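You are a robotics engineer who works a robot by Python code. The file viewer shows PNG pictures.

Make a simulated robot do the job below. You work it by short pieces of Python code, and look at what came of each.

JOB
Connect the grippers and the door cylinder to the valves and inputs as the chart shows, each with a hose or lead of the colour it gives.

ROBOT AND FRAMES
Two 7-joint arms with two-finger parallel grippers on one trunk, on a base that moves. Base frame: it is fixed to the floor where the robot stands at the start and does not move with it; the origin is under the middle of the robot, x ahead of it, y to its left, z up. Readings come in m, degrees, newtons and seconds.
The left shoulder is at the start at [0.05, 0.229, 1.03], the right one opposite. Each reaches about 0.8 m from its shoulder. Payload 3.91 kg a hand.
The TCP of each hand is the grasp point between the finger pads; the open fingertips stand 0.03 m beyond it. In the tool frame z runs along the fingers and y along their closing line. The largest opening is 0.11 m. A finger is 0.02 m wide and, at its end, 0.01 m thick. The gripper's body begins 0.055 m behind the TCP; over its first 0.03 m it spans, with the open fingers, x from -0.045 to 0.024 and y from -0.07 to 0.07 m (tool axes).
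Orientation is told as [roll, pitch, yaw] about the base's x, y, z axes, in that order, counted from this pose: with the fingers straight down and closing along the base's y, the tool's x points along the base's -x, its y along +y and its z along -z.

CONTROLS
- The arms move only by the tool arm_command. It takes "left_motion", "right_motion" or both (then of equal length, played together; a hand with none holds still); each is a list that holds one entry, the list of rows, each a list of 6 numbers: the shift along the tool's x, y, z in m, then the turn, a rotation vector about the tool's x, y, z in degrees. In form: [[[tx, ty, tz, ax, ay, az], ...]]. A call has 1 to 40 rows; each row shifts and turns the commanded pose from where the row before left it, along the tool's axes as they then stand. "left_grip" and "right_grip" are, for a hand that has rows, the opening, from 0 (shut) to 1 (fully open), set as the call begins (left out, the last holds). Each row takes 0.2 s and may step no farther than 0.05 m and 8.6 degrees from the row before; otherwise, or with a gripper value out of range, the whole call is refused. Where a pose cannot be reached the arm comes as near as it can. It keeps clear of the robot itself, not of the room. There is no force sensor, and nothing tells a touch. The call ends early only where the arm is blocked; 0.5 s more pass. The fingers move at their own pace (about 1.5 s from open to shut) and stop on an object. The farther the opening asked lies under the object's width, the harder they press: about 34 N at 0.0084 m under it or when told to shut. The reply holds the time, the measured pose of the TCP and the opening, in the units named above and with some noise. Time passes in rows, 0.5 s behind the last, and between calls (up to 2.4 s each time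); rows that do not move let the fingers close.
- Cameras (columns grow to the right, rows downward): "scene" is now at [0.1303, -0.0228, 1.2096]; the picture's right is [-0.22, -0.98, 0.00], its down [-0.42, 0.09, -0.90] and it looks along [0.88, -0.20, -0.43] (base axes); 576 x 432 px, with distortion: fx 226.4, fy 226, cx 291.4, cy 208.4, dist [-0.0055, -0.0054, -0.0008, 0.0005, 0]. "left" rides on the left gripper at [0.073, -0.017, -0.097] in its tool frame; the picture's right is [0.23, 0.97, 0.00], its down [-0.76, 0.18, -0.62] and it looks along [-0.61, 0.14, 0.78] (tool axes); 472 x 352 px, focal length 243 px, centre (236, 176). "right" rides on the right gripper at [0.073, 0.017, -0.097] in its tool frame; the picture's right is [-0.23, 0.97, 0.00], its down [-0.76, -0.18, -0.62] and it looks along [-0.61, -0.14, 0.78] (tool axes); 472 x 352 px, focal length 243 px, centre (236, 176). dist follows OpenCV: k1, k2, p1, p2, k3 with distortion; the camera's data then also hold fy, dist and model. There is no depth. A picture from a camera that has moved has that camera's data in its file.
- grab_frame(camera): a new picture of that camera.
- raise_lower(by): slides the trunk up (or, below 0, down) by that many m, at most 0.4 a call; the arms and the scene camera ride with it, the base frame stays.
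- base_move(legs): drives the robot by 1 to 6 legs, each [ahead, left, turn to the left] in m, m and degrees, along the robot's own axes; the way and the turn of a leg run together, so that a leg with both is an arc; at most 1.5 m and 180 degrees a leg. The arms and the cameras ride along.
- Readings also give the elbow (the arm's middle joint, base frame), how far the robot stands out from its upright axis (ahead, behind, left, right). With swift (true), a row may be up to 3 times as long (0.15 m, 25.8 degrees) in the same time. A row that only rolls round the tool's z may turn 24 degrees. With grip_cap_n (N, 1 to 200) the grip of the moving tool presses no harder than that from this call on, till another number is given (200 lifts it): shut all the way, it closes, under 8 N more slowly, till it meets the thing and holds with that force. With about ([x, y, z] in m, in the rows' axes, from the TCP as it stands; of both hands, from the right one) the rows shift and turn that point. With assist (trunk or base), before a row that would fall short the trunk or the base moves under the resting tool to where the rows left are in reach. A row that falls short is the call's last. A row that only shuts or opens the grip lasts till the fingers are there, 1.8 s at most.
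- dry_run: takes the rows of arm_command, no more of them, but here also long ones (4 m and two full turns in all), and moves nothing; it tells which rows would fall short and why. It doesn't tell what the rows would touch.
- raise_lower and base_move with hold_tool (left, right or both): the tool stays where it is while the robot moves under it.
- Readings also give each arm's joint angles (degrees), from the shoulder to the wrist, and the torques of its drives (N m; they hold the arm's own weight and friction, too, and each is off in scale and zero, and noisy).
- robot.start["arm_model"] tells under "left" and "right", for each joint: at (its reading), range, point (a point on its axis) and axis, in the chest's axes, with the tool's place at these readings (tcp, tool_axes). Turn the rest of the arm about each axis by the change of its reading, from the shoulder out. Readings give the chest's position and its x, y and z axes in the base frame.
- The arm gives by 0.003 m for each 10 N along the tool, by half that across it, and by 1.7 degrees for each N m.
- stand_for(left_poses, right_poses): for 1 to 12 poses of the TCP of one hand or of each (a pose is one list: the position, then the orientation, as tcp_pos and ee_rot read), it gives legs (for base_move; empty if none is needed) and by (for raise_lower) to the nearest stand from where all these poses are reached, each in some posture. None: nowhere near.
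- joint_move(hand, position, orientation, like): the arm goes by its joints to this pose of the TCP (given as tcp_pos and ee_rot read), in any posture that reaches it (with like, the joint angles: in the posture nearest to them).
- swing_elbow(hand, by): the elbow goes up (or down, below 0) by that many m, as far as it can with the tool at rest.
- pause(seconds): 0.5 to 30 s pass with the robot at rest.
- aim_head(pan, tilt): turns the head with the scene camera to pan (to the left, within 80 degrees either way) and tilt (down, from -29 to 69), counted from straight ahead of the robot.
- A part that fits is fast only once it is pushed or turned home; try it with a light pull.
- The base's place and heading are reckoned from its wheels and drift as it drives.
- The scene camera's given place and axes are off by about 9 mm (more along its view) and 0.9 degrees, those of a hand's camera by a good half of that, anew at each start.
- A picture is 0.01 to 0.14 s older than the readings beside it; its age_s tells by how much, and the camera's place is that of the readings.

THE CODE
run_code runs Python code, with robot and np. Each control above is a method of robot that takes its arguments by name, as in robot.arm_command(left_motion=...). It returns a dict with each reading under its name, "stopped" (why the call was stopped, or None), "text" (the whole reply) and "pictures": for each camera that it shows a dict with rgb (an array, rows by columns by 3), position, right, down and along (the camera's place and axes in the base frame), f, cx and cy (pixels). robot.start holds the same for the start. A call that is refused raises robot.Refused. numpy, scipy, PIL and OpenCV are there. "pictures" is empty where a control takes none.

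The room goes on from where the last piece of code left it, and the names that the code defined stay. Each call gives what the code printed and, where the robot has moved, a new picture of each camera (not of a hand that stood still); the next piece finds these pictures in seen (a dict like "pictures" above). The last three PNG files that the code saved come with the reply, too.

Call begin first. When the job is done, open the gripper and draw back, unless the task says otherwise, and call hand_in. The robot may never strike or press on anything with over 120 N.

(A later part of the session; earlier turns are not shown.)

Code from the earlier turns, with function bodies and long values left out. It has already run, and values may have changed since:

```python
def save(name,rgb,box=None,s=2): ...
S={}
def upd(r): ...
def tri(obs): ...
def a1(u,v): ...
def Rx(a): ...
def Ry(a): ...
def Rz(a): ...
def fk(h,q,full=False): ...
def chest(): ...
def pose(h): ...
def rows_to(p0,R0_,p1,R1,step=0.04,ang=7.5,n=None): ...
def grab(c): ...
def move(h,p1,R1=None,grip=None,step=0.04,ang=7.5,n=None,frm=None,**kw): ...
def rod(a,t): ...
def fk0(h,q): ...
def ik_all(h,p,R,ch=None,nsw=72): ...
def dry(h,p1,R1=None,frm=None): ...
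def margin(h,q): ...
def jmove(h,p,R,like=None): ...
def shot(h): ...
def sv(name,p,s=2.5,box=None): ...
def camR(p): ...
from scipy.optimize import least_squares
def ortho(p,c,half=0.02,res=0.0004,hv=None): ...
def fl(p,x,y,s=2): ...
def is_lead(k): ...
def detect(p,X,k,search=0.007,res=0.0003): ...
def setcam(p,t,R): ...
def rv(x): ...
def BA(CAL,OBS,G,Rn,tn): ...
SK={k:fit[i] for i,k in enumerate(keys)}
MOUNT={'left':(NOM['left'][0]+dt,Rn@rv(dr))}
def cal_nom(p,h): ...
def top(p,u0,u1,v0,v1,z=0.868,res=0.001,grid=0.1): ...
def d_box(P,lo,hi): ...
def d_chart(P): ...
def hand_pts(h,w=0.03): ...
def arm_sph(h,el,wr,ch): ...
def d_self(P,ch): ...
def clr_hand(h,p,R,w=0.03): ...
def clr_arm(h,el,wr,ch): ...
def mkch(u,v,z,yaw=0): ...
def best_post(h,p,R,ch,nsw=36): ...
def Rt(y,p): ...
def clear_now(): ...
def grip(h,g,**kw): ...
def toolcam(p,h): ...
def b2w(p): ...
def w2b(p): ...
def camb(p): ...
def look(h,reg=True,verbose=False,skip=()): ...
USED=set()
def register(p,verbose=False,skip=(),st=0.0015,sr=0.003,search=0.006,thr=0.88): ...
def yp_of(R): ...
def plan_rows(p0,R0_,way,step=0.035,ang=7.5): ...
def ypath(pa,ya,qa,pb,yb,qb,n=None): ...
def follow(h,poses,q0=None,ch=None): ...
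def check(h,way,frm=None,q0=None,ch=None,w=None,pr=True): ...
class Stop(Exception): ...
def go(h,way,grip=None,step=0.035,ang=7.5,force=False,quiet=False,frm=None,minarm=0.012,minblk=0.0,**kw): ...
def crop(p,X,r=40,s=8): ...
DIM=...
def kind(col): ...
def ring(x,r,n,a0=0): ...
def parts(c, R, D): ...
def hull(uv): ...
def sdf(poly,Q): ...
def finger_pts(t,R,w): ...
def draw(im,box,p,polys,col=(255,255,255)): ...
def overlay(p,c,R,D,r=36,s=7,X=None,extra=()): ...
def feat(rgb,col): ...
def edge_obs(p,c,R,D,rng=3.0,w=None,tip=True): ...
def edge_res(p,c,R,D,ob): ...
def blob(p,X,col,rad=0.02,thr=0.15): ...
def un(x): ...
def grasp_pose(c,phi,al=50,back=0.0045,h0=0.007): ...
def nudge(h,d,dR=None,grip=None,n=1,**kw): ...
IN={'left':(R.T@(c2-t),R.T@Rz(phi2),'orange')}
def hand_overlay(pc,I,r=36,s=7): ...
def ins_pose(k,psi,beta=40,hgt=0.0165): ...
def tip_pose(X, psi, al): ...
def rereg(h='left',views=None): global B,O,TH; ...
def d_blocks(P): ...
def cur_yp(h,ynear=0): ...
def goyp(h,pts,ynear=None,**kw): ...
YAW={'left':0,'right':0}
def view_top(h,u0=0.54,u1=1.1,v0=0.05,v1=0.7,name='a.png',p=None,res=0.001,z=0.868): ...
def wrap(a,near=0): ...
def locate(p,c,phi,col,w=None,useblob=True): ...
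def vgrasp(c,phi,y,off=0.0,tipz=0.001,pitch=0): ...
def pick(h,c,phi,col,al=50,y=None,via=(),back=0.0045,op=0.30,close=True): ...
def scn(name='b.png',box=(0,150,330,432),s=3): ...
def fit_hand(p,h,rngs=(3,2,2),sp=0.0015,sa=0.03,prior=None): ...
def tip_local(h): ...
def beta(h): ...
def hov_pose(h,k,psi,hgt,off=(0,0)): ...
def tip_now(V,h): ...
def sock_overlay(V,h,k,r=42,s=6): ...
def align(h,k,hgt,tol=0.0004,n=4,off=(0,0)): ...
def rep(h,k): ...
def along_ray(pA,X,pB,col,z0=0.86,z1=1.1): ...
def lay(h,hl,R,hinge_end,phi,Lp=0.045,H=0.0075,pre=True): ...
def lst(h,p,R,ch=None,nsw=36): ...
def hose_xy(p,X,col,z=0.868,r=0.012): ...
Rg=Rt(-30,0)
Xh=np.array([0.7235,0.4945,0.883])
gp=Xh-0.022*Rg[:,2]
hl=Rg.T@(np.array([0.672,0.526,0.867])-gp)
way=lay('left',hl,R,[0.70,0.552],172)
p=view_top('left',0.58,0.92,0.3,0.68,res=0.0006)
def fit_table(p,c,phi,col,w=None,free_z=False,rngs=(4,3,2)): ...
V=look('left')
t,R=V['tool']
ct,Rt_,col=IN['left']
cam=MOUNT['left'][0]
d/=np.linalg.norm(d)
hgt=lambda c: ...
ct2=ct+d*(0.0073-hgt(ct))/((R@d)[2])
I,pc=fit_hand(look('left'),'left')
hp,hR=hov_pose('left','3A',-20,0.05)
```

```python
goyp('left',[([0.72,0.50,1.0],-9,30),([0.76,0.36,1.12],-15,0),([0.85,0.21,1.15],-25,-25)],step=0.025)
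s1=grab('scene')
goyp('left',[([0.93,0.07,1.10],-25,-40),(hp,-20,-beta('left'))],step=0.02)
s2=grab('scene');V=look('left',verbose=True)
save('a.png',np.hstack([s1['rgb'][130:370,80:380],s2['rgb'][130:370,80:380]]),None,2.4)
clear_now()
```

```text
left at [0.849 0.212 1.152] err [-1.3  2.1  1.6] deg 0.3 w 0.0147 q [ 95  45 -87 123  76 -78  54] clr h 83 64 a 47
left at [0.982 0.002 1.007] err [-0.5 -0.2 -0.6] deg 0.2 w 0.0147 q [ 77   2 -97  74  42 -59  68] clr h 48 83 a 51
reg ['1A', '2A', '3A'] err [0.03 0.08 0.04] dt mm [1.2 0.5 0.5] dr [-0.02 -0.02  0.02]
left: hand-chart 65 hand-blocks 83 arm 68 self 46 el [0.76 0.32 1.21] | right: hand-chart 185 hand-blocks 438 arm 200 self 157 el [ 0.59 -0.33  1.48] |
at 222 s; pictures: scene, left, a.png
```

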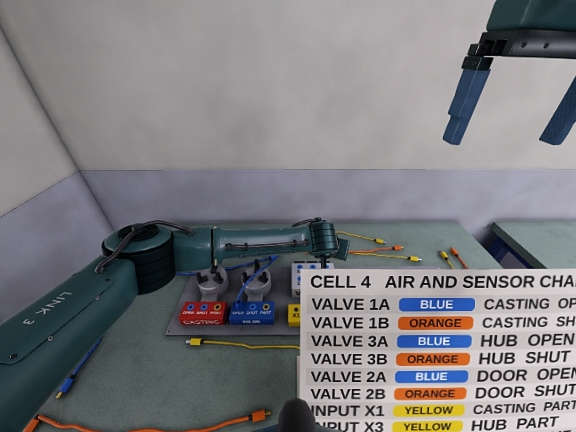

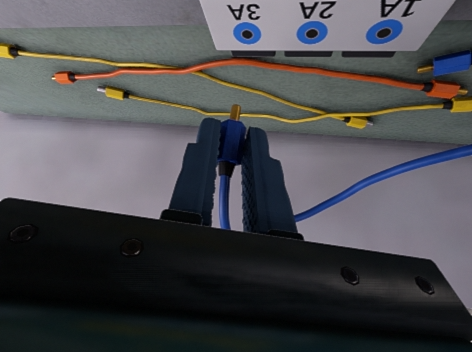

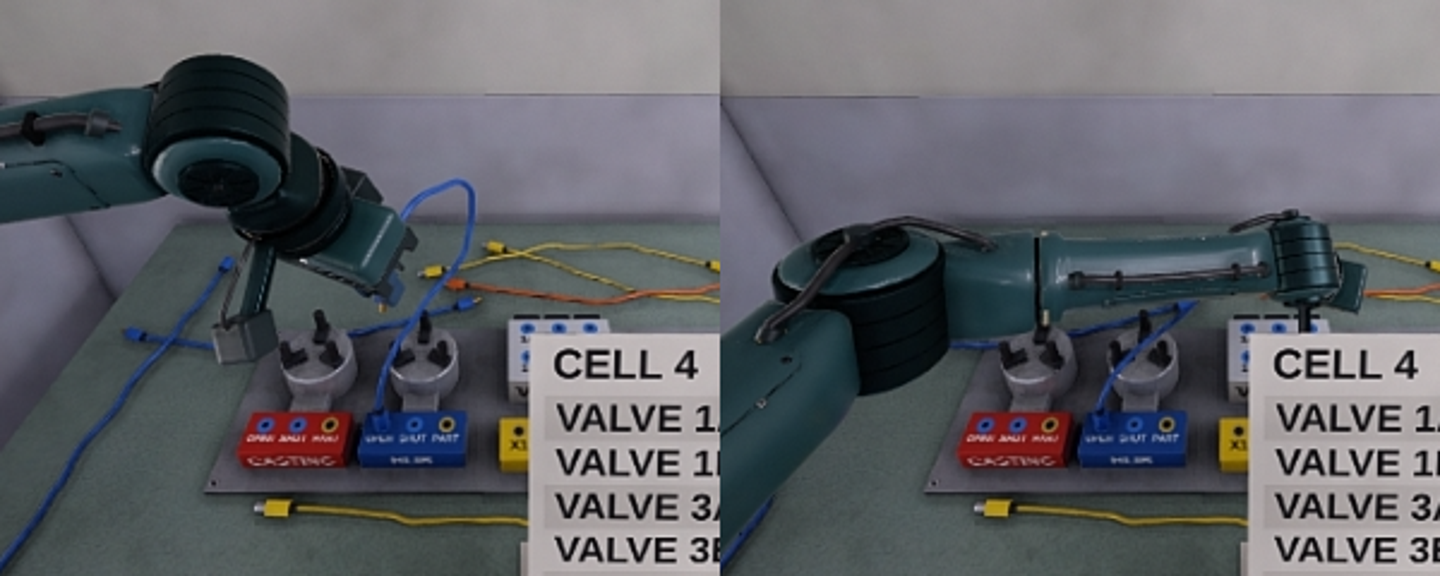

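```python
LOG={}
def insert(h,k,off=(0,0),maxcmd=-0.023,depth=0.0127,pre=True):
    ims=[]
    def rp(cmd):
        V=look(h,skip=(k,));T,d=tip_now(V,h);e=T-SK[k]
        if V['nreg']<2: e=e+bias
        print('  cmd %.1f'%(cmd*1e3),'tip',np.round(e*1e3,1),'nreg',V['nreg'],'tq',S[h+'_joint torques'][0],S[h+'_joint torques'][4:6]);return V,e
    try:
        if pre: align(h,k,0.015,tol=0.0015,n=2,off=off)
        V=align(h,k,0.004,off=off,n=5);ims.append(sock_overlay(V,h,k))
        e=tip_now(V,h)[0]-SK[k];cmd=e[2];bias=V['tool'][0]-V['tool_read'][0]
        if V['nreg']<1 or np.linalg.norm(e[:2]-off)>0.0009: raise Stop('not aligned')
        nudge(h,[0,0,-0.004-cmd],n=2);cmd=-0.004;V,e=rp(cmd)
        if e[2]>-0.0018:
            ims.append(sock_overlay(V,h,k));nudge(h,[0,0,0.008]);raise Stop('did not enter; lifted')
        nudge(h,[0,0,-0.005],n=2);cmd-=0.005;V,e=rp(cmd);ims.append(sock_overlay(V,h,k))
        if e[2]>-0.0042:
            nudge(h,[0,0,0.013]);raise Stop('stuck; lifted')
        nudge(h,[0,0,-0.008],n=3);cmd-=0.008;V,e=rp(cmd);z0=e[2]
        while cmd>maxcmd:
            nudge(h,[0,0,-0.003]);cmd-=0.003;V,e=rp(cmd)
            if e[2]<-depth+0.001 and z0-e[2]<0.0006: break
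            z0=e[2]
        zs=e[2];nudge(h,[0,0,zs+0.003-cmd],n=2);cmd=zs+0.003;V,e=rp(cmd)
        nudge(h,[0,0,-0.003]);ims.append(sock_overlay(V,h,k))
        LOG[k]=(IN[h][2],round(zs*1e3,1),round(e[2]*1e3,1));print(k,LOG[k])
        if zs>-depth+0.0012 or e[2]-zs>0.001: raise Stop('not seated')
    finally:
        if ims: save('a.png',np.hstack(ims),None,1)
def release(h,k,back=0.05,up=0.035,op=0.25):
    grip(h,op);USED.add(k)
    p,R=pose(h);y,q=cur_yp(h,YAW[h])
    goyp(h,[(p+Rz(y)@[-0.02,0,0.012],y,q),(p+Rz(y)@[-back,0,up],y,q)],step=0.015)
    V=look(h);sv('b.png',V,2);return V
insert('left','3A')
```

```text
align 3A nreg 3 True e mm [ -0.6  -0.2 -34.5] tilt 0.2
 align 3A nreg 5 True e mm [-1.4 -0.3 -1.3] tilt 0.2
 align 3A nreg 5 True e mm [ -1.4  -0.3 -12.3] tilt 0.2
 align 3A nreg 5 False e mm [0.5 0.5 0.5] tilt 0.2
 align 3A nreg 5 False e mm [0.8 0.7 0.3] tilt 0.1
 align 3A nreg 5 False e mm [-0.3 -0.5  0.6] tilt 0.2
 align 3A nreg 6 True e mm [-0.3  0.4 -0.4] tilt 0.1
  cmd -4.0 tip [-0.   0.  -2.7] nreg 5 tq 14.73 [-0.78, 0.12]
  cmd -9.0 tip [-0.1  0.  -6.1] nreg 5 tq 13.28 [-0.5, 0.24]
  cmd -17.0 tip [ -0.1   0.  -11.7] nreg 5 tq 11.4 [-0.04, 0.33]
  cmd -20.0 tip [ -0.1   0.  -12.3] nreg 5 tq 8.8 [0.3, 0.31]
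  cmd -23.0 tip [ -0.    0.  -12.4] nreg 5 tq 7.63 [0.46, 0.06]
  cmd -9.4 tip [ -0.2   0.1 -12.2] nreg 5 tq 18.16 [-1.2, 0.52]
3A ('blue', np.float64(-12.4), np.float64(-12.2))
at 229 s; pictures: scene, left, a.png
```

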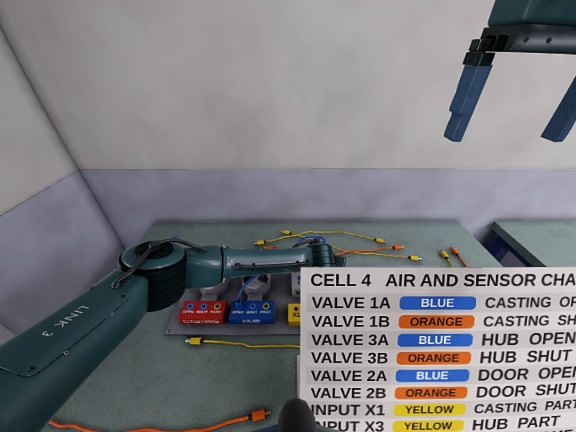

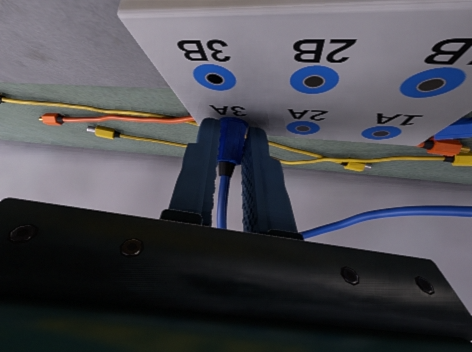

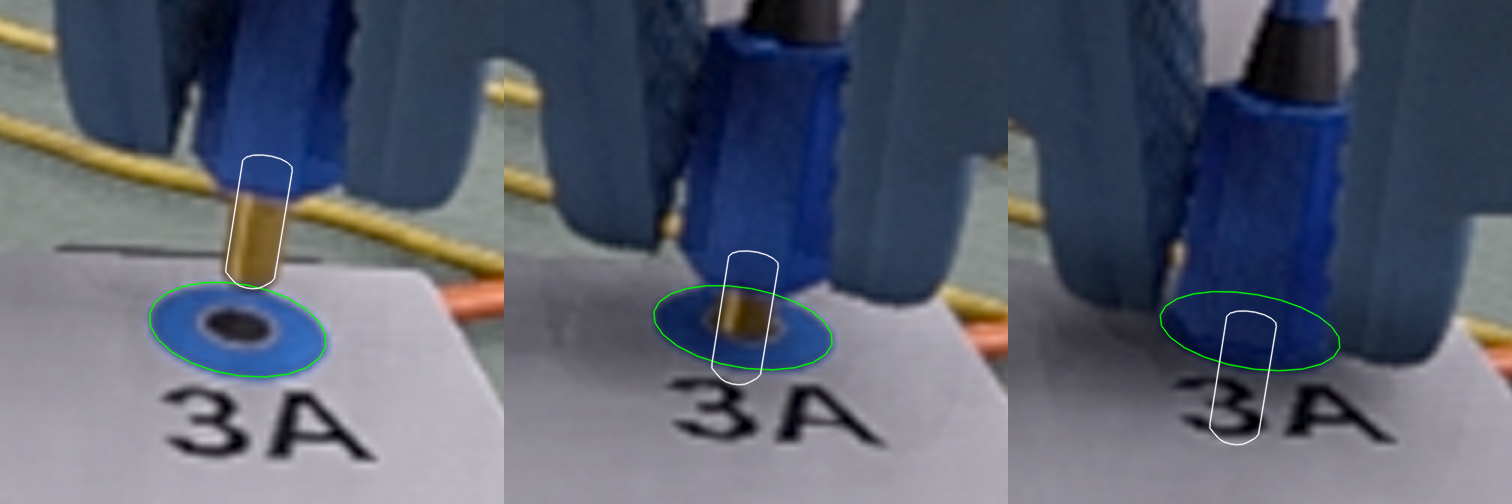

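```python
V=release('left','3A',back=0.04,up=0.04)
goyp('left',[([0.90,0.12,1.10],-30,-30),([0.80,0.33,1.10],-20,-15)],grip=0.8)
goyp('left',[([0.75,0.45,1.12],-10,0)])
scn('a.png',(60,180,360,400),4);
```

```text
left at [0.946 0.015 0.986] err [ 1.1 -1.1  0.3] deg 0.5 w 0.0275 q [  75    6 -100   83   37  -61   75] clr h 38 33 a 41
left at [0.799 0.332 1.102] err [-1.2  1.7  2. ] deg 0.7 w 0.0879 q [ 92  67 -92 131  79 -78  45] clr h 44 80 a 47
left at [0.75  0.448 1.12 ] err [ 0.5 -2.  -0.1] deg 0.5 w 0.0879 q [ 94  84 -89 126  93 -94  33] clr h 201 193 a 34
at 236 s; pictures: scene, left, b.png, a.png
```

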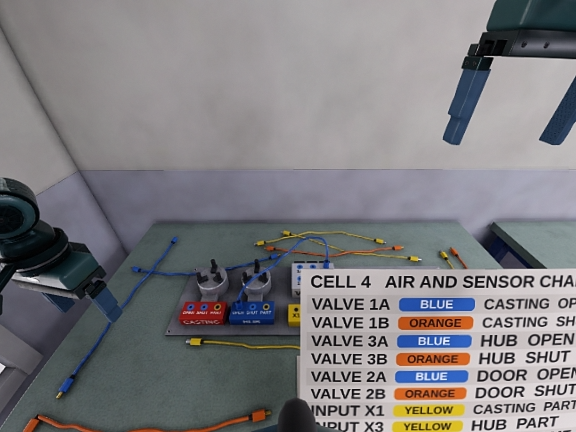

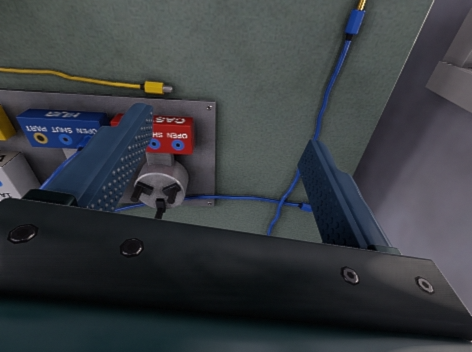

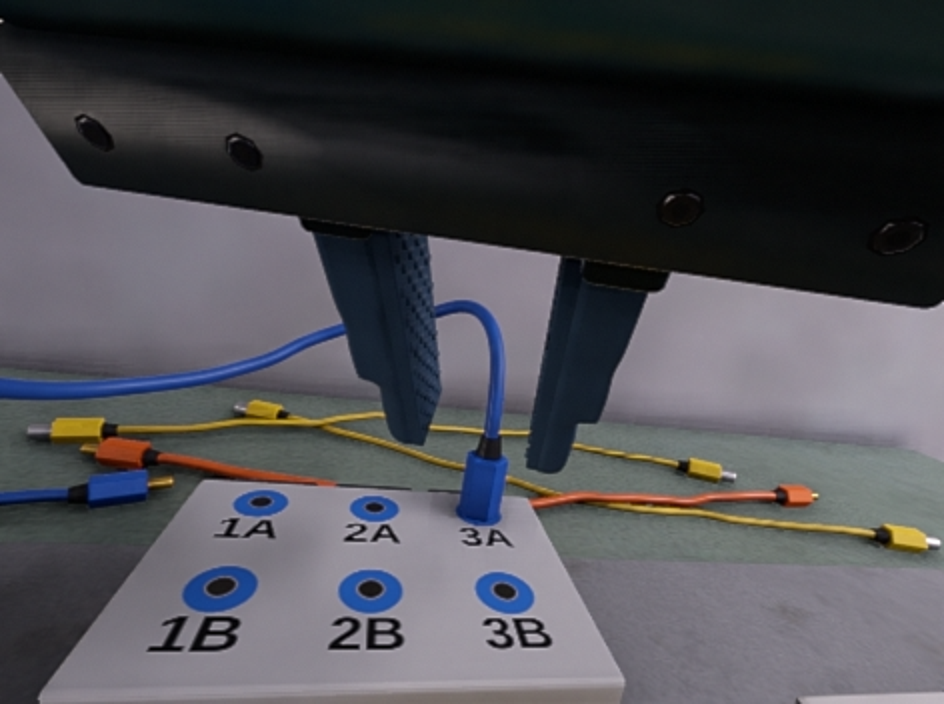

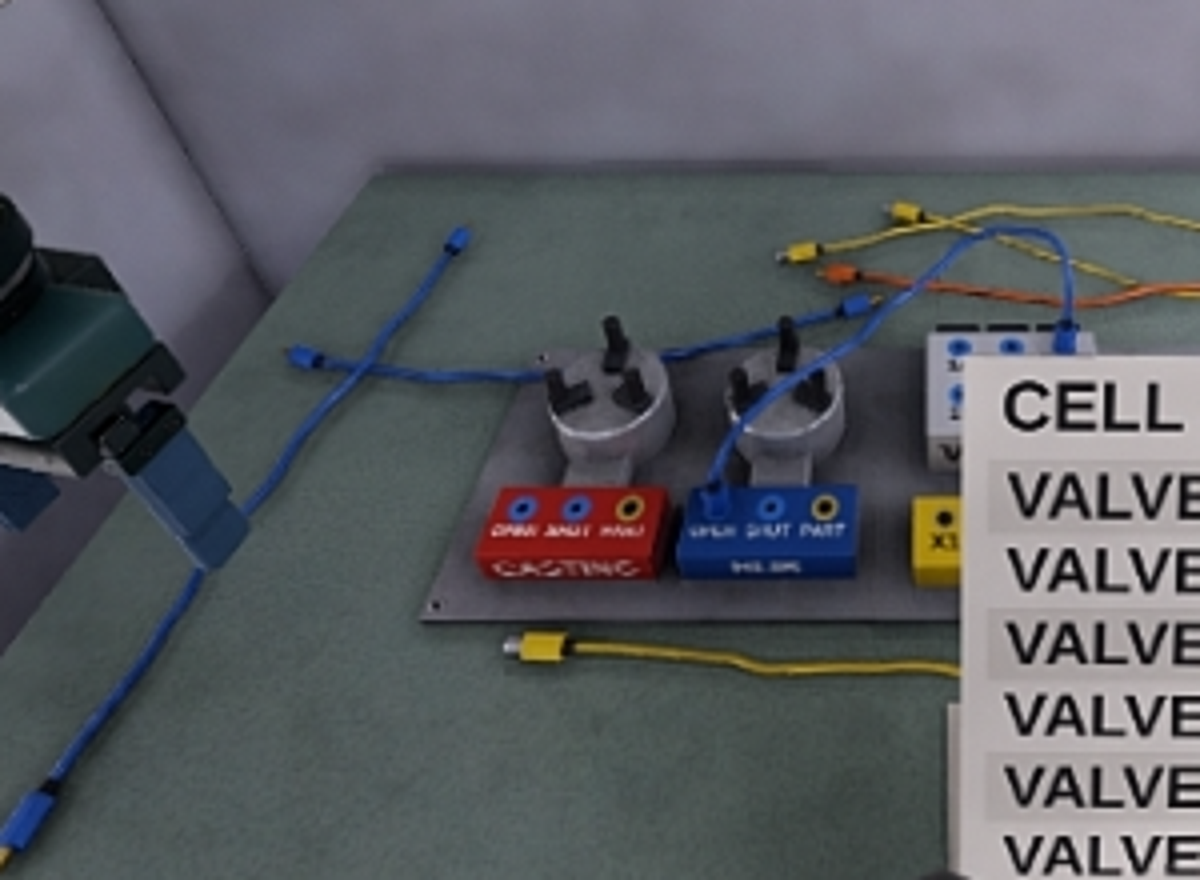

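```python
pick('left',[0.706,0.593,0.8671],177,'blue')
print(IN)
goyp('left',[([0.72,0.57,0.95],0,50),([0.71,0.50,1.10],20,30),([0.70,0.40,1.22],55,0),([0.69,0.30,1.25],80,-20)],test=True)
```

```text
view1 [0.7093 0.5937 0.8671] 176.3 (91, 0.2)
view2 [0.7086 0.593  0.8671] 176.5 (108, 0.22)
view3 err mm [0.6 0.8 0.2] (117, 0.19)
width 0.0149
in hand: tip shift mm [-0.2  0.4  0.4] tilt 0.9 n 42 med 0.30
{'left': (array([-0.0027,  0.    ,  0.0274]), array([[ 0.6422,  0.    ,  0.7666],
       [ 0.    , -1.    ,  0.    ],
       [ 0.7666,  0.    , -0.6422]]), 'blue')}
check: rows 22 hand-chart 127 hand-blocks 48 arm 31 self 62 ikerr 0.0 qend [ 121.   45.  -87.  134.  119. -112.  169.]
every row is in reach
at 240 s; pictures: scene, left, a.png
```

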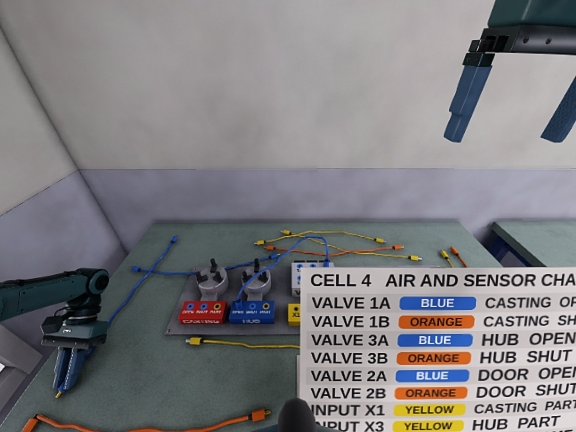

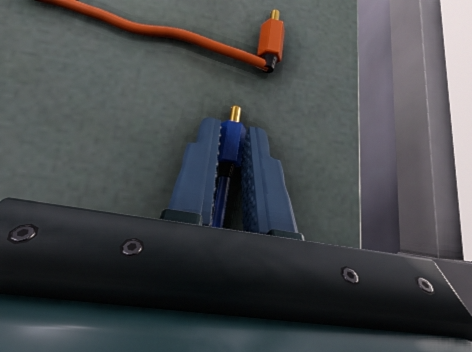

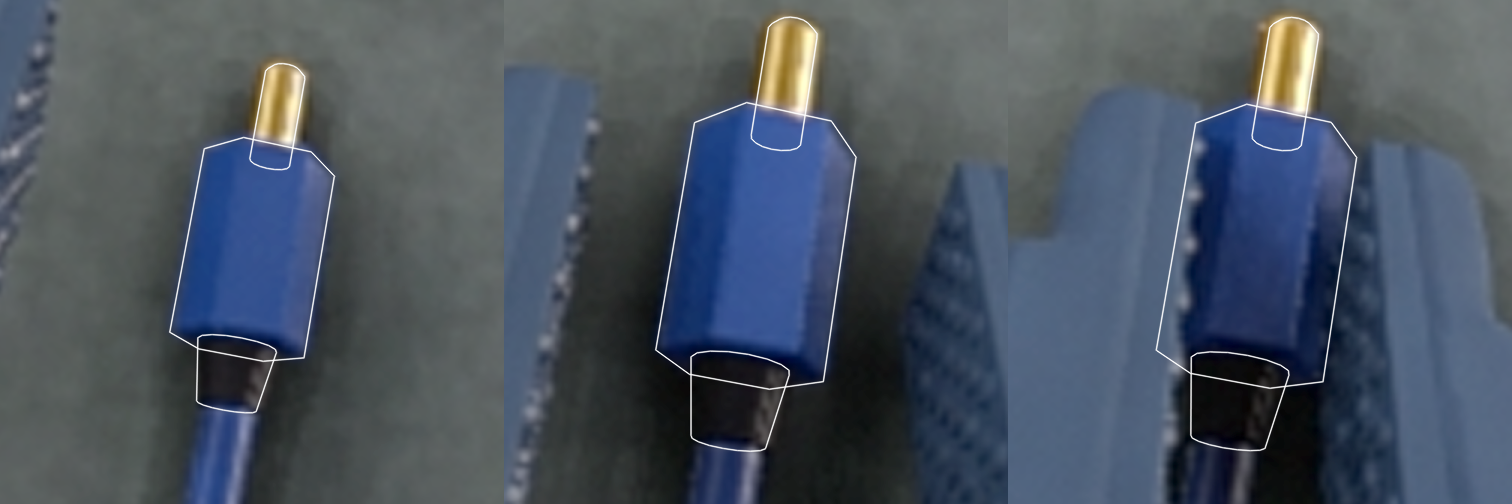

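```python
goyp('left',[([0.72,0.57,0.95],0,50),([0.71,0.50,1.10],20,30),([0.69,0.42,1.22],55,0),([0.68,0.36,1.25],72,-15)],step=0.02,ang=5)
upd(robot.pause(seconds=3))
upd(robot.aim_head(pan=35,tilt=42))
V=look('left');Sc=grab('scene')
save('a.png',Sc['rgb'],(60,60,460,400),2.2)
```

```text
left at [0.681 0.362 1.25 ] err [1.3 1.7 0.3] deg 0.5 w 0.0149 q [ 120   64  -83  139  117 -114  149] clr h 188 48 a 31
at 252 s; pictures: scene, left, a.png
```

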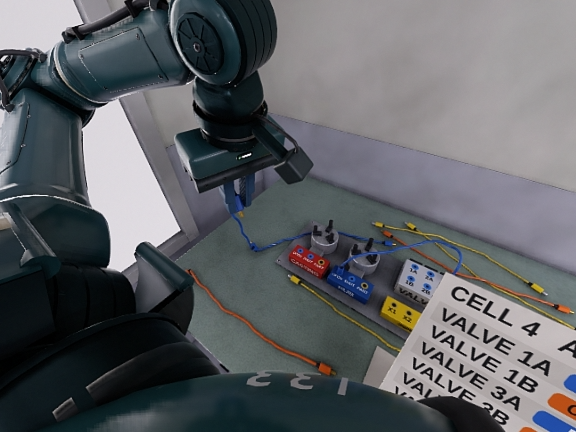

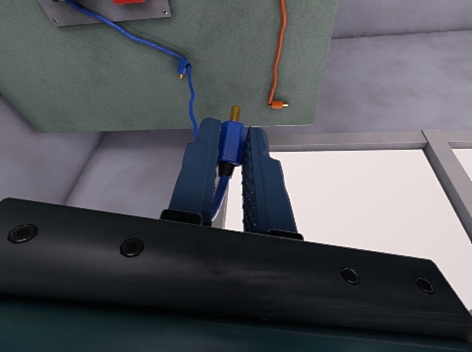

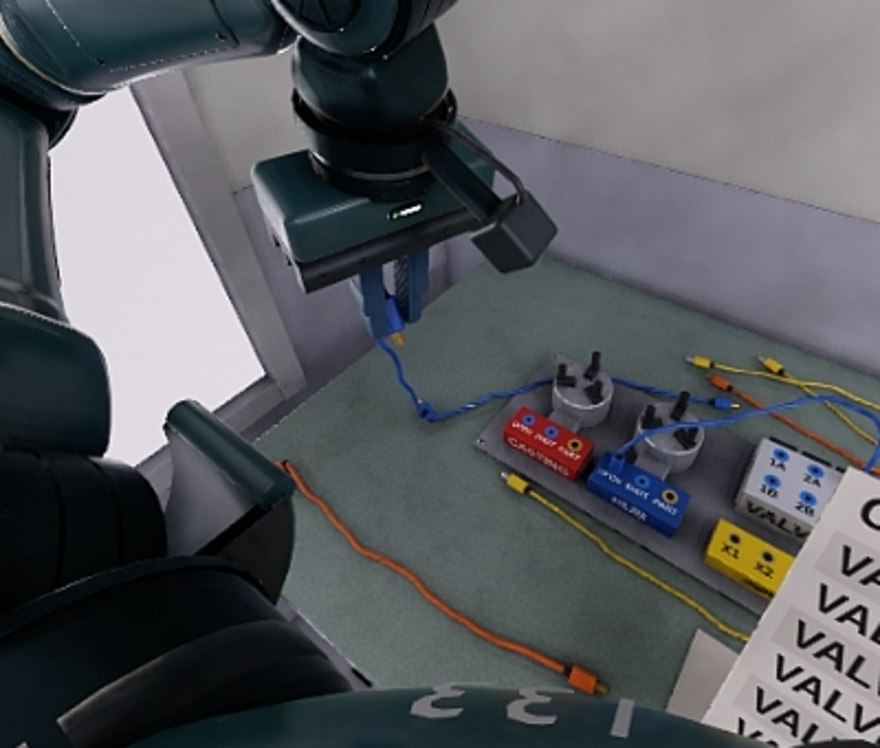

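```python
X,e=tri([(V,184,63),(Sc,60+428/2.2,60+412/2.2)]);print(X,e)
save('a.png',np.hstack([crop(V,X,28,9)[0][::-1,::-1],crop(Sc,X,21,12)[0]]),None,1)
```

```text
[0.82   0.5068 0.8663] [0.0002 0.0002]
at 252 s; pictures: a.png
```

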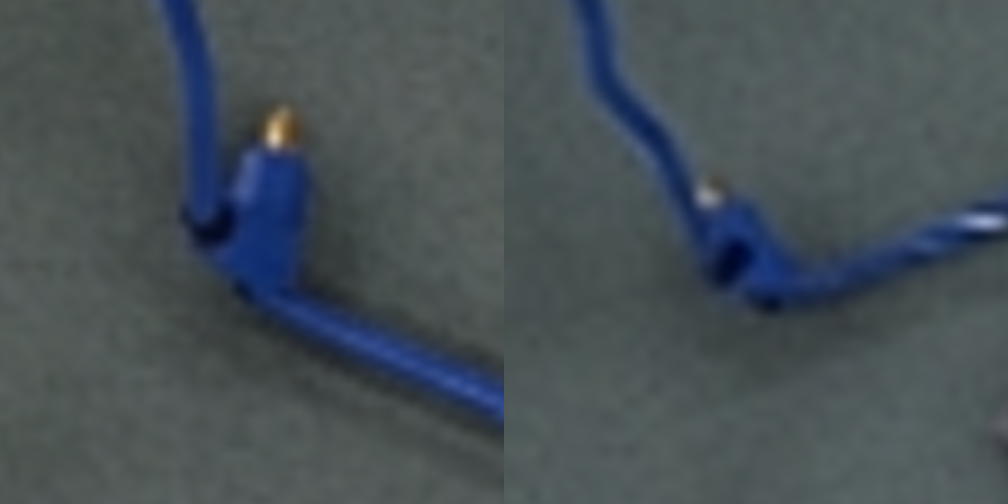

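```python
for pts in ([([0.68,0.36,1.31],72,-15)],[([0.68,0.38,1.31],72,-25)],[([0.68,0.40,1.30],60,-25)]):
    goyp('left',pts,test=True)
```

```text
check: rows 2 hand-chart 207 hand-blocks 322 arm 75 self 108 ikerr 0.0 qend [ 140.   60.  -95.  131.  126. -115.  144.]
every row is in reach
check: rows 2 hand-chart 204 hand-blocks 315 arm 77 self 100 ikerr 0.0 qend [ 155.   58. -111.  134.  122. -114.  139.]
every row is in reach
check: rows 4 hand-chart 202 hand-blocks 284 arm 66 self 97 ikerr 0.0 qend [ 155.   65. -110.  138.  116. -114.  125.]
every row is in reach
at 252 s; pictures: scene
```

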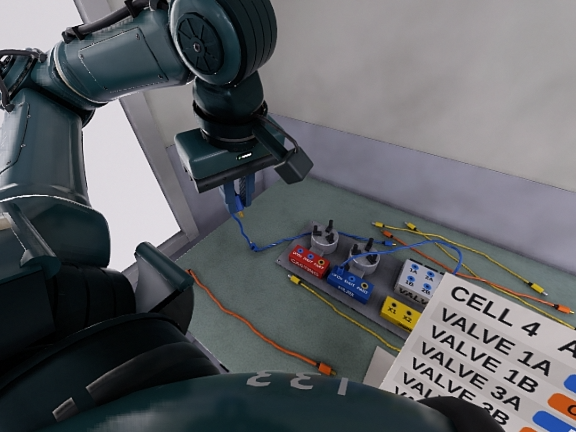

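```python
goyp('left',[([0.68,0.36,1.31],72,-18)],step=0.01,ang=3)
upd(robot.pause(seconds=3))
V=look('left');Sc=grab('scene')
save('a.png',Sc['rgb'],(160,130,400,330),3.5)
```

```text
left at [0.681 0.358 1.31 ] err [ 0.6 -1.5  0.2] deg 0.1 w 0.0149 q [ 142   58  -96  131  125 -115  145] clr h 204 324 a 77
at 259 s; pictures: scene, left, a.png
```

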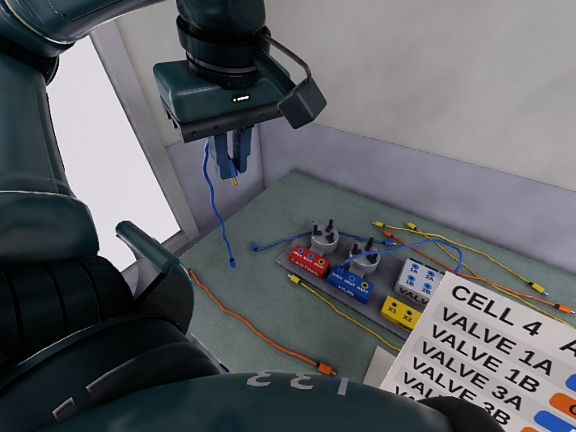

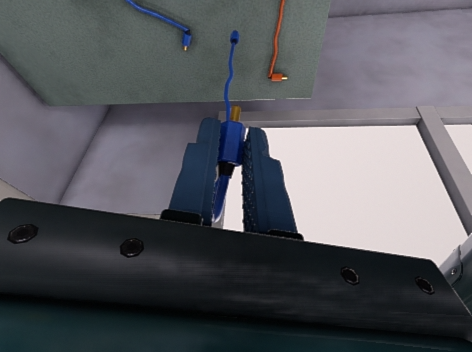

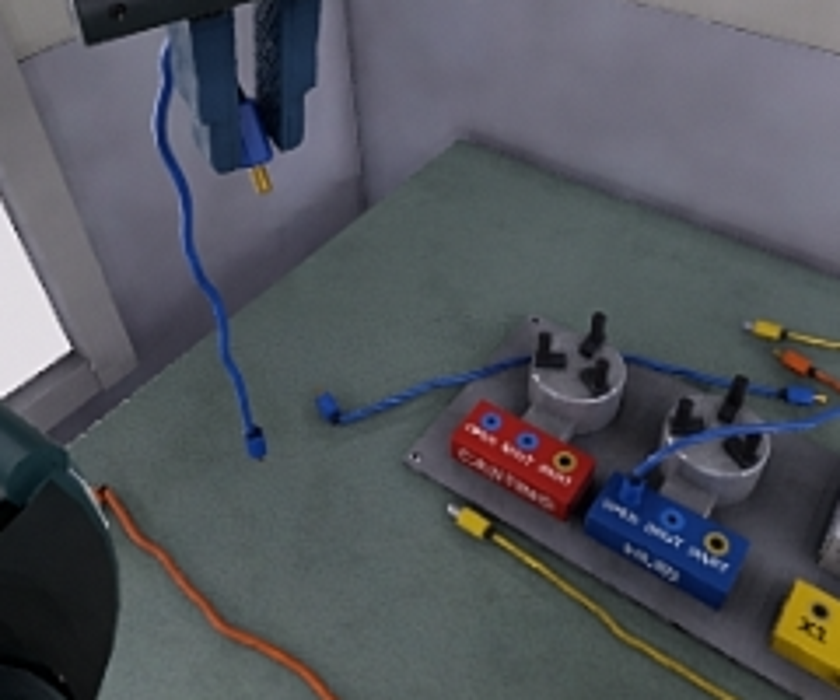

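```python
X,e=tri([(V,235,38),(Sc,160+256/3.5,130+444/3.5)]);print(X,e)
p,R=pose('left');off=X-p;print(off)
tgt=np.array([0.675,0.37,0.0]);p1=np.array([tgt[0]-off[0],tgt[1]-off[1],p[2]]);print(p1)
hp,hR=hov_pose('left','1A',0,0.06)
pts=[(p1,72,-18),(p1+[0.01,0,0.885-X[2]],72,-18),([0.73,0.23,1.22],55,-22),([0.82,0.18,1.17],35,-30),([0.92,0.12,1.09],12,-38),(hp,0,-40)]
goyp('left',pts,test=True)
```

```text
[0.7134 0.4688 0.9645] [0.0001 0.0001]
[ 0.0325  0.1102 -0.3453]
[0.6425 0.2598 1.3098]
check: rows 24 hand-chart -23 hand-blocks 84 arm 30 self 12 ikerr 0.0 qend [  98.    1. -124.   82.   57.  -57.  101.]
every row is in reach
at 259 s; pictures: scene
```

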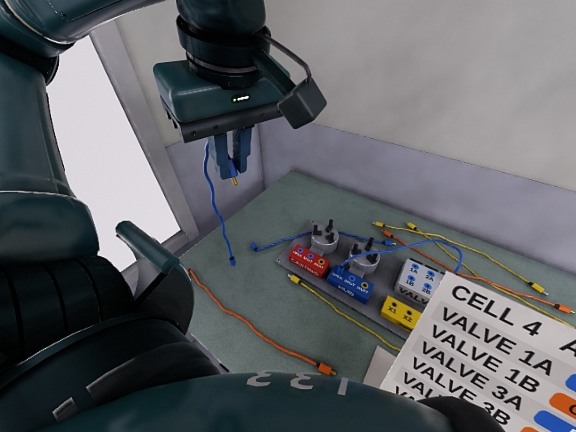

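```python
p1=np.array([0.655,0.30,1.31])
pts=[(p1,72,-18),(p1+[0.01,0,-0.08],72,-18),([0.74,0.27,1.21],45,-22),([0.84,0.22,1.16],15,-28),([0.93,0.14,1.09],0,-36),(hp,0,-40)]
goyp('left',pts,test=True)
goyp('left',pts[:1],step=0.01);upd(robot.pause(seconds=2))
goyp('left',pts[1:3],step=0.012,ang=4)
s1=grab('scene')
goyp('left',pts[3:],step=0.015,ang=4)
s2=grab('scene');V=look('left',verbose=True)
save('a.png',np.hstack([s1['rgb'][130:390,160:480],s2['rgb'][130:390,160:480]]),None,2)
```

```text
check: rows 23 hand-chart 43 hand-blocks 84 arm 55 self 31 ikerr 0.0 qend [  93.    4. -116.   82.   52.  -62.   97.]
every row is in reach
left at [0.655 0.3   1.309] err [-0.3  0.4 -0.9] deg 0.1 w 0.0149 q [ 147   47  -97  132  134 -107  154] clr h 195 358 a 106
left at [0.74  0.27  1.212] err [ 0.1 -0.4  2. ] deg 0.4 w 0.0149 q [ 133   39 -108  135  105  -91  133] clr h 98 299 a 128
left at [0.98  0.073 1.016] err [-0.9 -2.3 -1.6] deg 0.3 w 0.0149 q [  96    2 -121   82   55  -58  100] clr h 43 84 a 55
reg ['1A'] err [0.01] dt mm [0.3 0.5 0.3] dr [-0.01 -0.01  0.01]
at 274 s; pictures: scene, left, a.png
```

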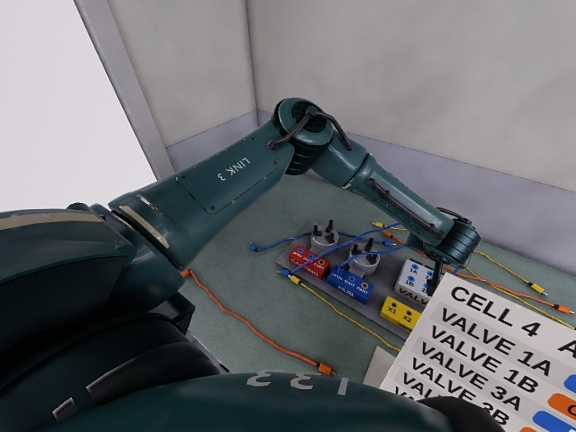

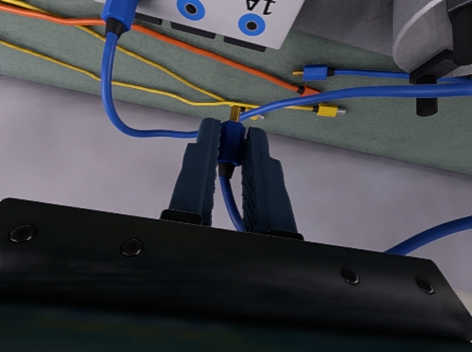

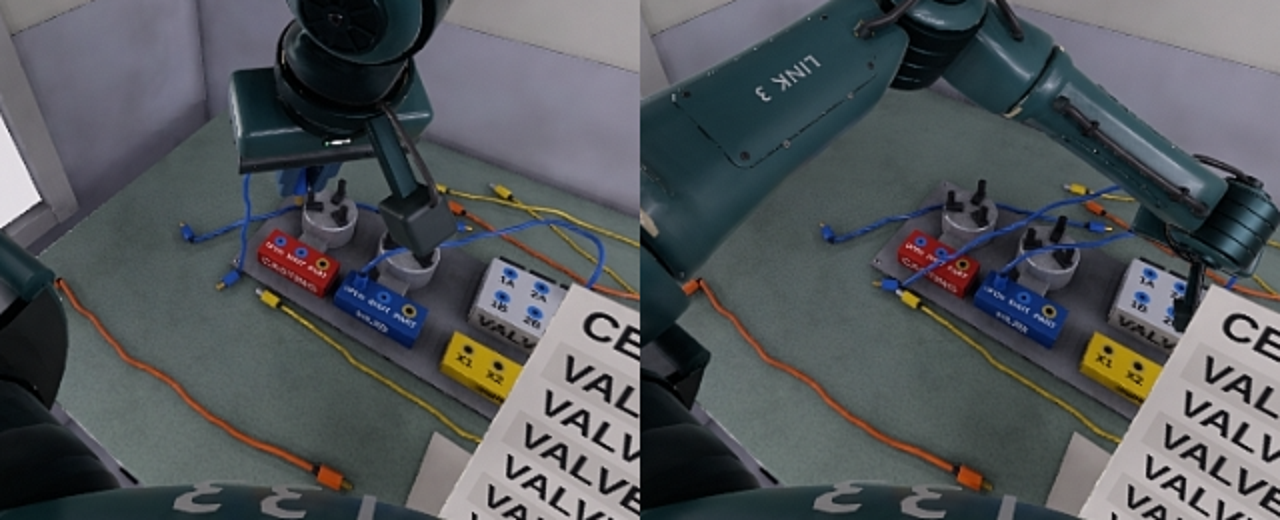

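```python
insert('left','1A')
```

```text
align 1A nreg 1 True e mm [  1.3   1.6 -44.3] tilt 0.3
 align 1A nreg 3 True e mm [-0.6 -1.  -0.5] tilt 0.2
 align 1A nreg 3 True e mm [ -0.6  -1.  -11.5] tilt 0.2
 align 1A nreg 3 False e mm [0.4 0.6 0.9] tilt 0.2
 align 1A nreg 4 True e mm [ 0.2  0.5 -0.2] tilt 0.2
 align 1A nreg 4 True e mm [-0.6 -0.  -0. ] tilt 0.3
 align 1A nreg 4 True e mm [ 0.7 -0.3 -0.1] tilt 0.2
  cmd -4.0 tip [-0.2  0.  -3.4] nreg 3 tq 13.75 [-0.35, -0.11]
  cmd -9.0 tip [-0.1 -0.  -6.9] nreg 4 tq 11.62 [0.02, 0.1]
  cmd -17.0 tip [ -0.2  -0.  -12. ] nreg 4 tq 10.15 [0.36, 0.48]
  cmd -20.0 tip [ -0.2   0.  -12.8] nreg 4 tq 8.66 [0.48, 0.52]
  cmd -23.0 tip [ -0.   -0.  -12.8] nreg 4 tq 5.7 [1.07, 0.76]
  cmd -9.8 tip [ -0.3  -0.  -12.7] nreg 4 tq 17.08 [-0.85, -0.52]
1A ('blue', np.float64(-12.8), np.float64(-12.7))
at 288 s; pictures: scene, left, a.png
```

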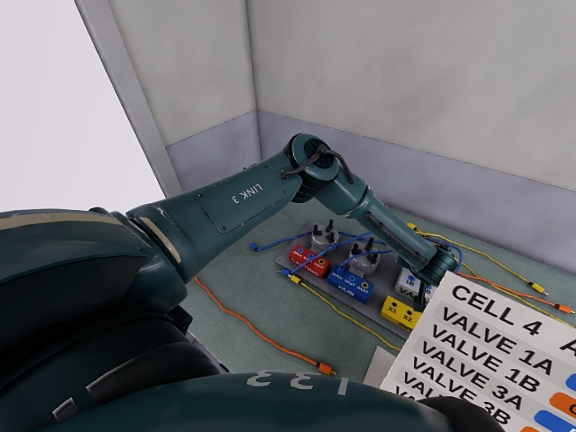

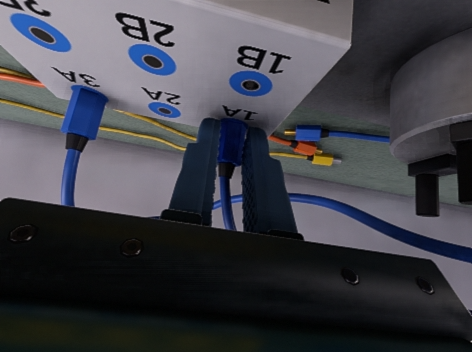

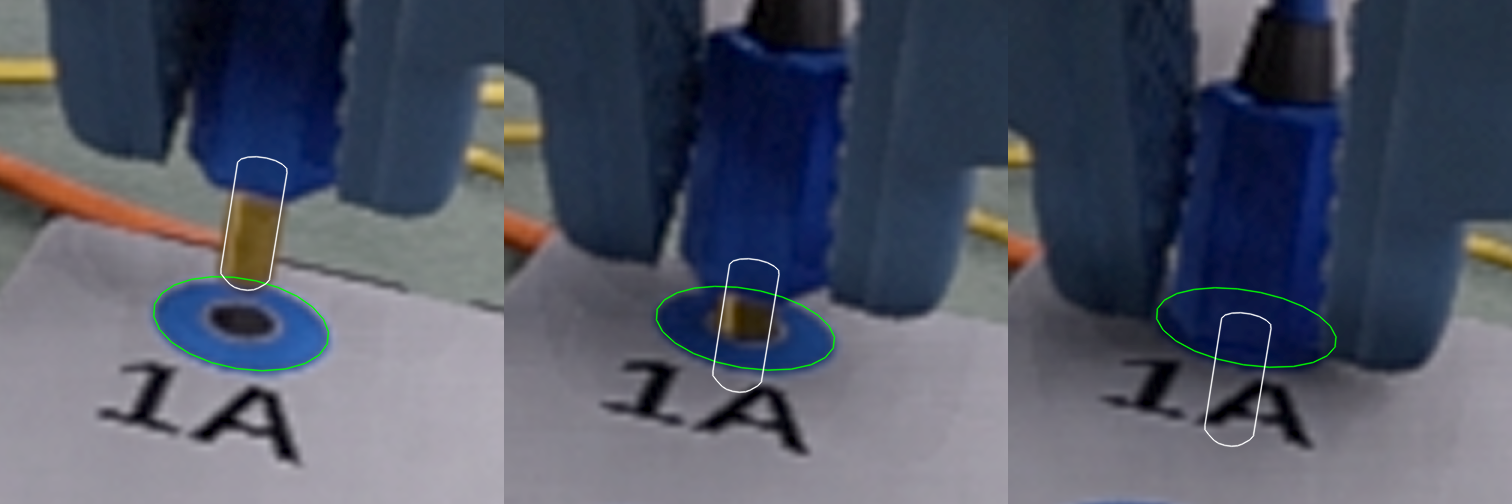

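```python
def release(h,k,back=0.05,up=0.035,op=0.25,pic=False):
    grip(h,op);USED.add(k)
    p,R=pose(h);y,q=cur_yp(h,YAW[h])
    goyp(h,[(p+Rz(y)@[-0.02,0,0.012],y,q),(p+Rz(y)@[-back,0,up],y,q)],step=0.015,quiet=True)
    V=look(h)
    if pic: sv('b.png',V,1.5)
    return V
V=release('left','1A',back=0.04,up=0.04)
goyp('left',[([0.90,0.14,1.11],-15,-30),([0.76,0.33,1.10],0,0)],grip=0.3)
goyp('left',[([0.75,0.36,1.06],0,5)],grip=1.0)
p=view_top('left',0.6,1.0,0.15,0.62,res=0.0006)
```

```text
left at [0.758 0.331 1.099] err [-1.7  0.9 -0.5] deg 0.3 w 0.0326 q [ 121   59 -124  130   98  -76   65] clr h 35 68 a 38
left at [0.752 0.359 1.059] err [ 2.4 -0.6 -0.5] deg 0.2 w 0.1095 q [ 112   64 -123  127   95  -76   59] clr h 182 175 a 72
at 295 s; pictures: scene, left, a.png
```

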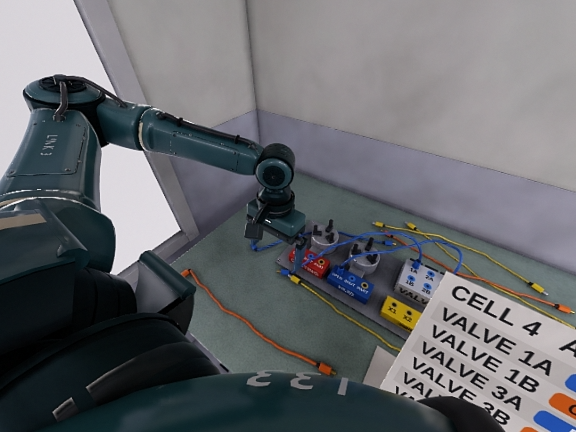

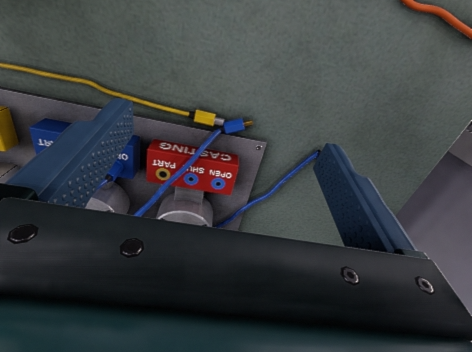

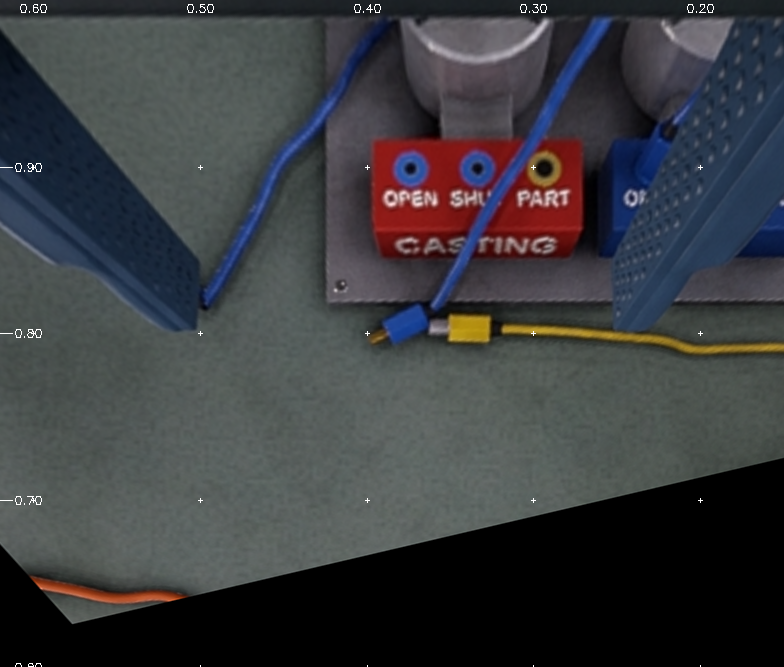

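```python
pA=p
goyp('left',[([0.83,0.38,1.02],-50,0)],grip=0.8)
pB=look('left')
for X in([0.83,0.352],[0.86,0.337],[0.88,0.323],[0.90,0.311],[0.92,0.298]):
    X=hose_xy(pA,X,'blue',r=0.004);print(X,along_ray(pA,X,pB,'blue',z1=0.99) if X is not None else '')
```

```text
left at [0.827 0.378 1.02 ] err [-3.  -2.   0.5] deg 0.3 w 0.0885 q [ 106   58 -123  112   90  -69    2] clr h 201 91 a 73
[0.8298 0.351  0.868 ] [(array([0.827 , 0.3509, 0.874 ]), 3), (array([0.823 , 0.3507, 0.8822]), 20)]
[0.8595 0.3358 0.868 ] [(array([0.8414, 0.3368, 0.899 ]), 23)]
[0.8803 0.3235 0.868 ] [(array([0.8537, 0.3266, 0.9087]), 20)]
[0.8999 0.311  0.868 ] [(array([0.8649, 0.3167, 0.9165]), 19), (array([0.8204, 0.3239, 0.9782]), 46)]
[0.9201 0.2981 0.868 ] [(array([0.8748, 0.3073, 0.9252]), 20), (array([0.842 , 0.3141, 0.9667]), 66)]
at 297 s; pictures: scene, left
```

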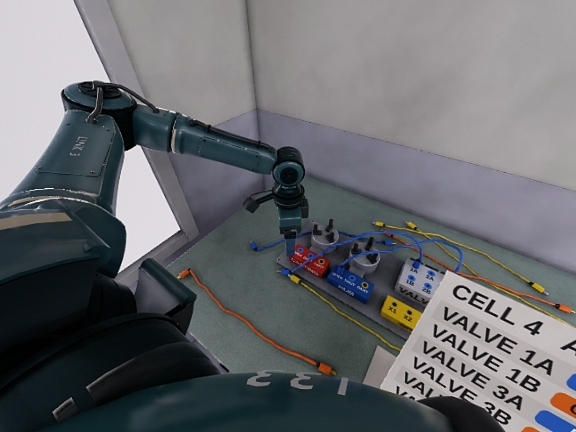

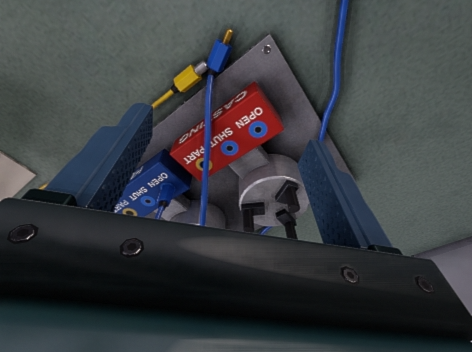

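```python
def relay(h,Xh,y,hinge,hinge_end,phi,y2=None,depth=0.008,op=0.25,lift=0.06,H=0.0075,Lp=0.045,via=(),pitch=0):
    Rg=Rt(y,pitch);gp=np.array(Xh)-(0.03-depth)*Rg[:,2];y2=y if y2 is None else y2
    goyp(h,[(gp+[0,0,0.035],y,pitch)],grip=op,quiet=True);V=look(h)
    nudge(h,gp-V['tool'][0],n=3);w=grip(h,0);print('pinch',w)
    if not 0.002<w<0.008: raise Stop('no hose')
    hl=Rg.T@(np.array(hinge)-gp)
    goyp(h,[(gp+[0,0,lift],y,pitch)]+list(via),step=0.015,quiet=True)
    R=Rt(y2,pitch);way=lay(h,hl,R,hinge_end,phi,Lp,H)
    goyp(h,[(way[0][0]+[0,0,0.01],y2,pitch),(way[0][0],y2,pitch)],step=0.015,quiet=True);upd(robot.pause(seconds=2))
    go(h,way[1:],step=0.008,quiet=True)
    V1=look(h);grip(h,0.3)
    p,R=pose(h);go(h,[(p+[0,0,0.06],R)],step=0.02,quiet=True)
    return V1
V1=relay('left',[0.855,0.3255,0.9097],-41,[0.8145,0.3585,0.868],[0.745,0.345],88,y2=-46)
goyp('left',[([0.73,0.36,1.04],-20,10)],grip=0.9)
p=view_top('left',0.62,0.95,0.2,0.56,res=0.0006)
```

```text
pinch 0.0053
left at [0.73  0.358 1.04 ] err [-0.1 -2.2  0.2] deg 0.2 w 0.0985 q [ 104   63 -118  128   93  -82   43] clr h 165 109 a 73
at 313 s; pictures: scene, left, a.png
```

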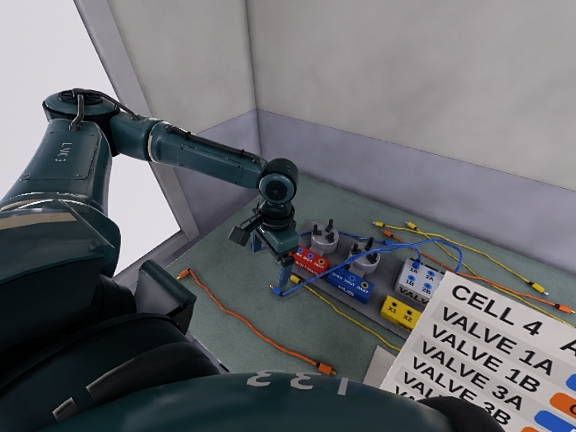

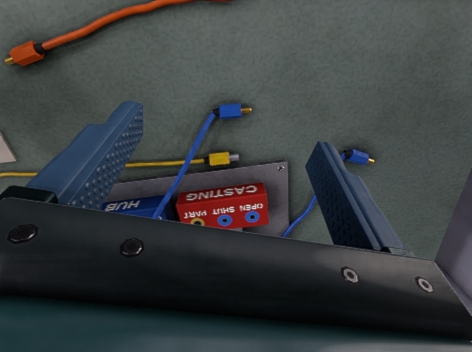

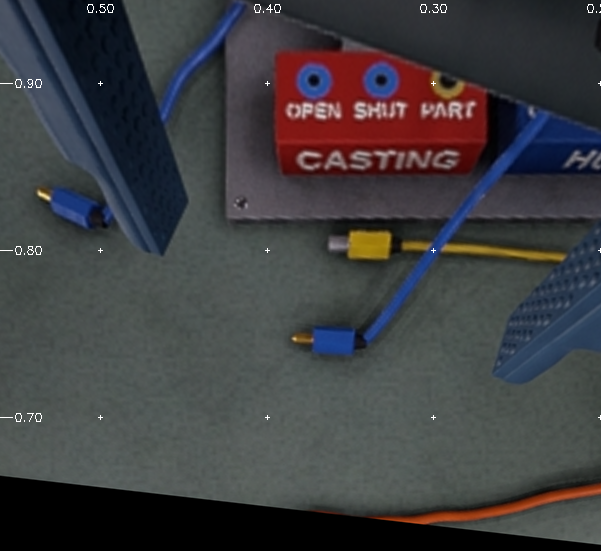

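```python
gp,gR=grasp_pose(np.array([0.7455,0.36,0.8671]),88)
goyp('left',[([0.745,0.38,1.0],-92,20),(gp+[0,0,0.035],-92,50),(gp,-92,50)],test=True)
pick('left',[0.7455,0.36,0.8671],88,'blue',via=[([0.745,0.38,1.0],-92,20)])
print(IN)
```

```text
check: rows 20 hand-chart 90 hand-blocks 16 arm 76 self 92 ikerr 0.2 qend [  79.   18. -133.  103.   69.  -98.    5.]
every row is in reach
view1 [0.7464 0.3599 0.8671] 86.4 (96, 0.18)
view2 [0.7461 0.3599 0.8671] 86.2 (110, 0.19)
view3 err mm [ 0.6 -1.1  0.8] (117, 0.18)
view4 err mm [ 0.1 -0.5  0.9] (116, 0.17)
width 0.0145
in hand: tip shift mm [ 0.3 -0.  -0. ] tilt 0.4 n 41 med 0.18
{'left': (array([-0.0022,  0.    ,  0.027 ]), array([[ 0.6433,  0.    ,  0.7656],
       [ 0.    , -1.    ,  0.    ],
       [ 0.7656,  0.    , -0.6433]]), 'blue')}
at 320 s; pictures: scene, left, a.png
```

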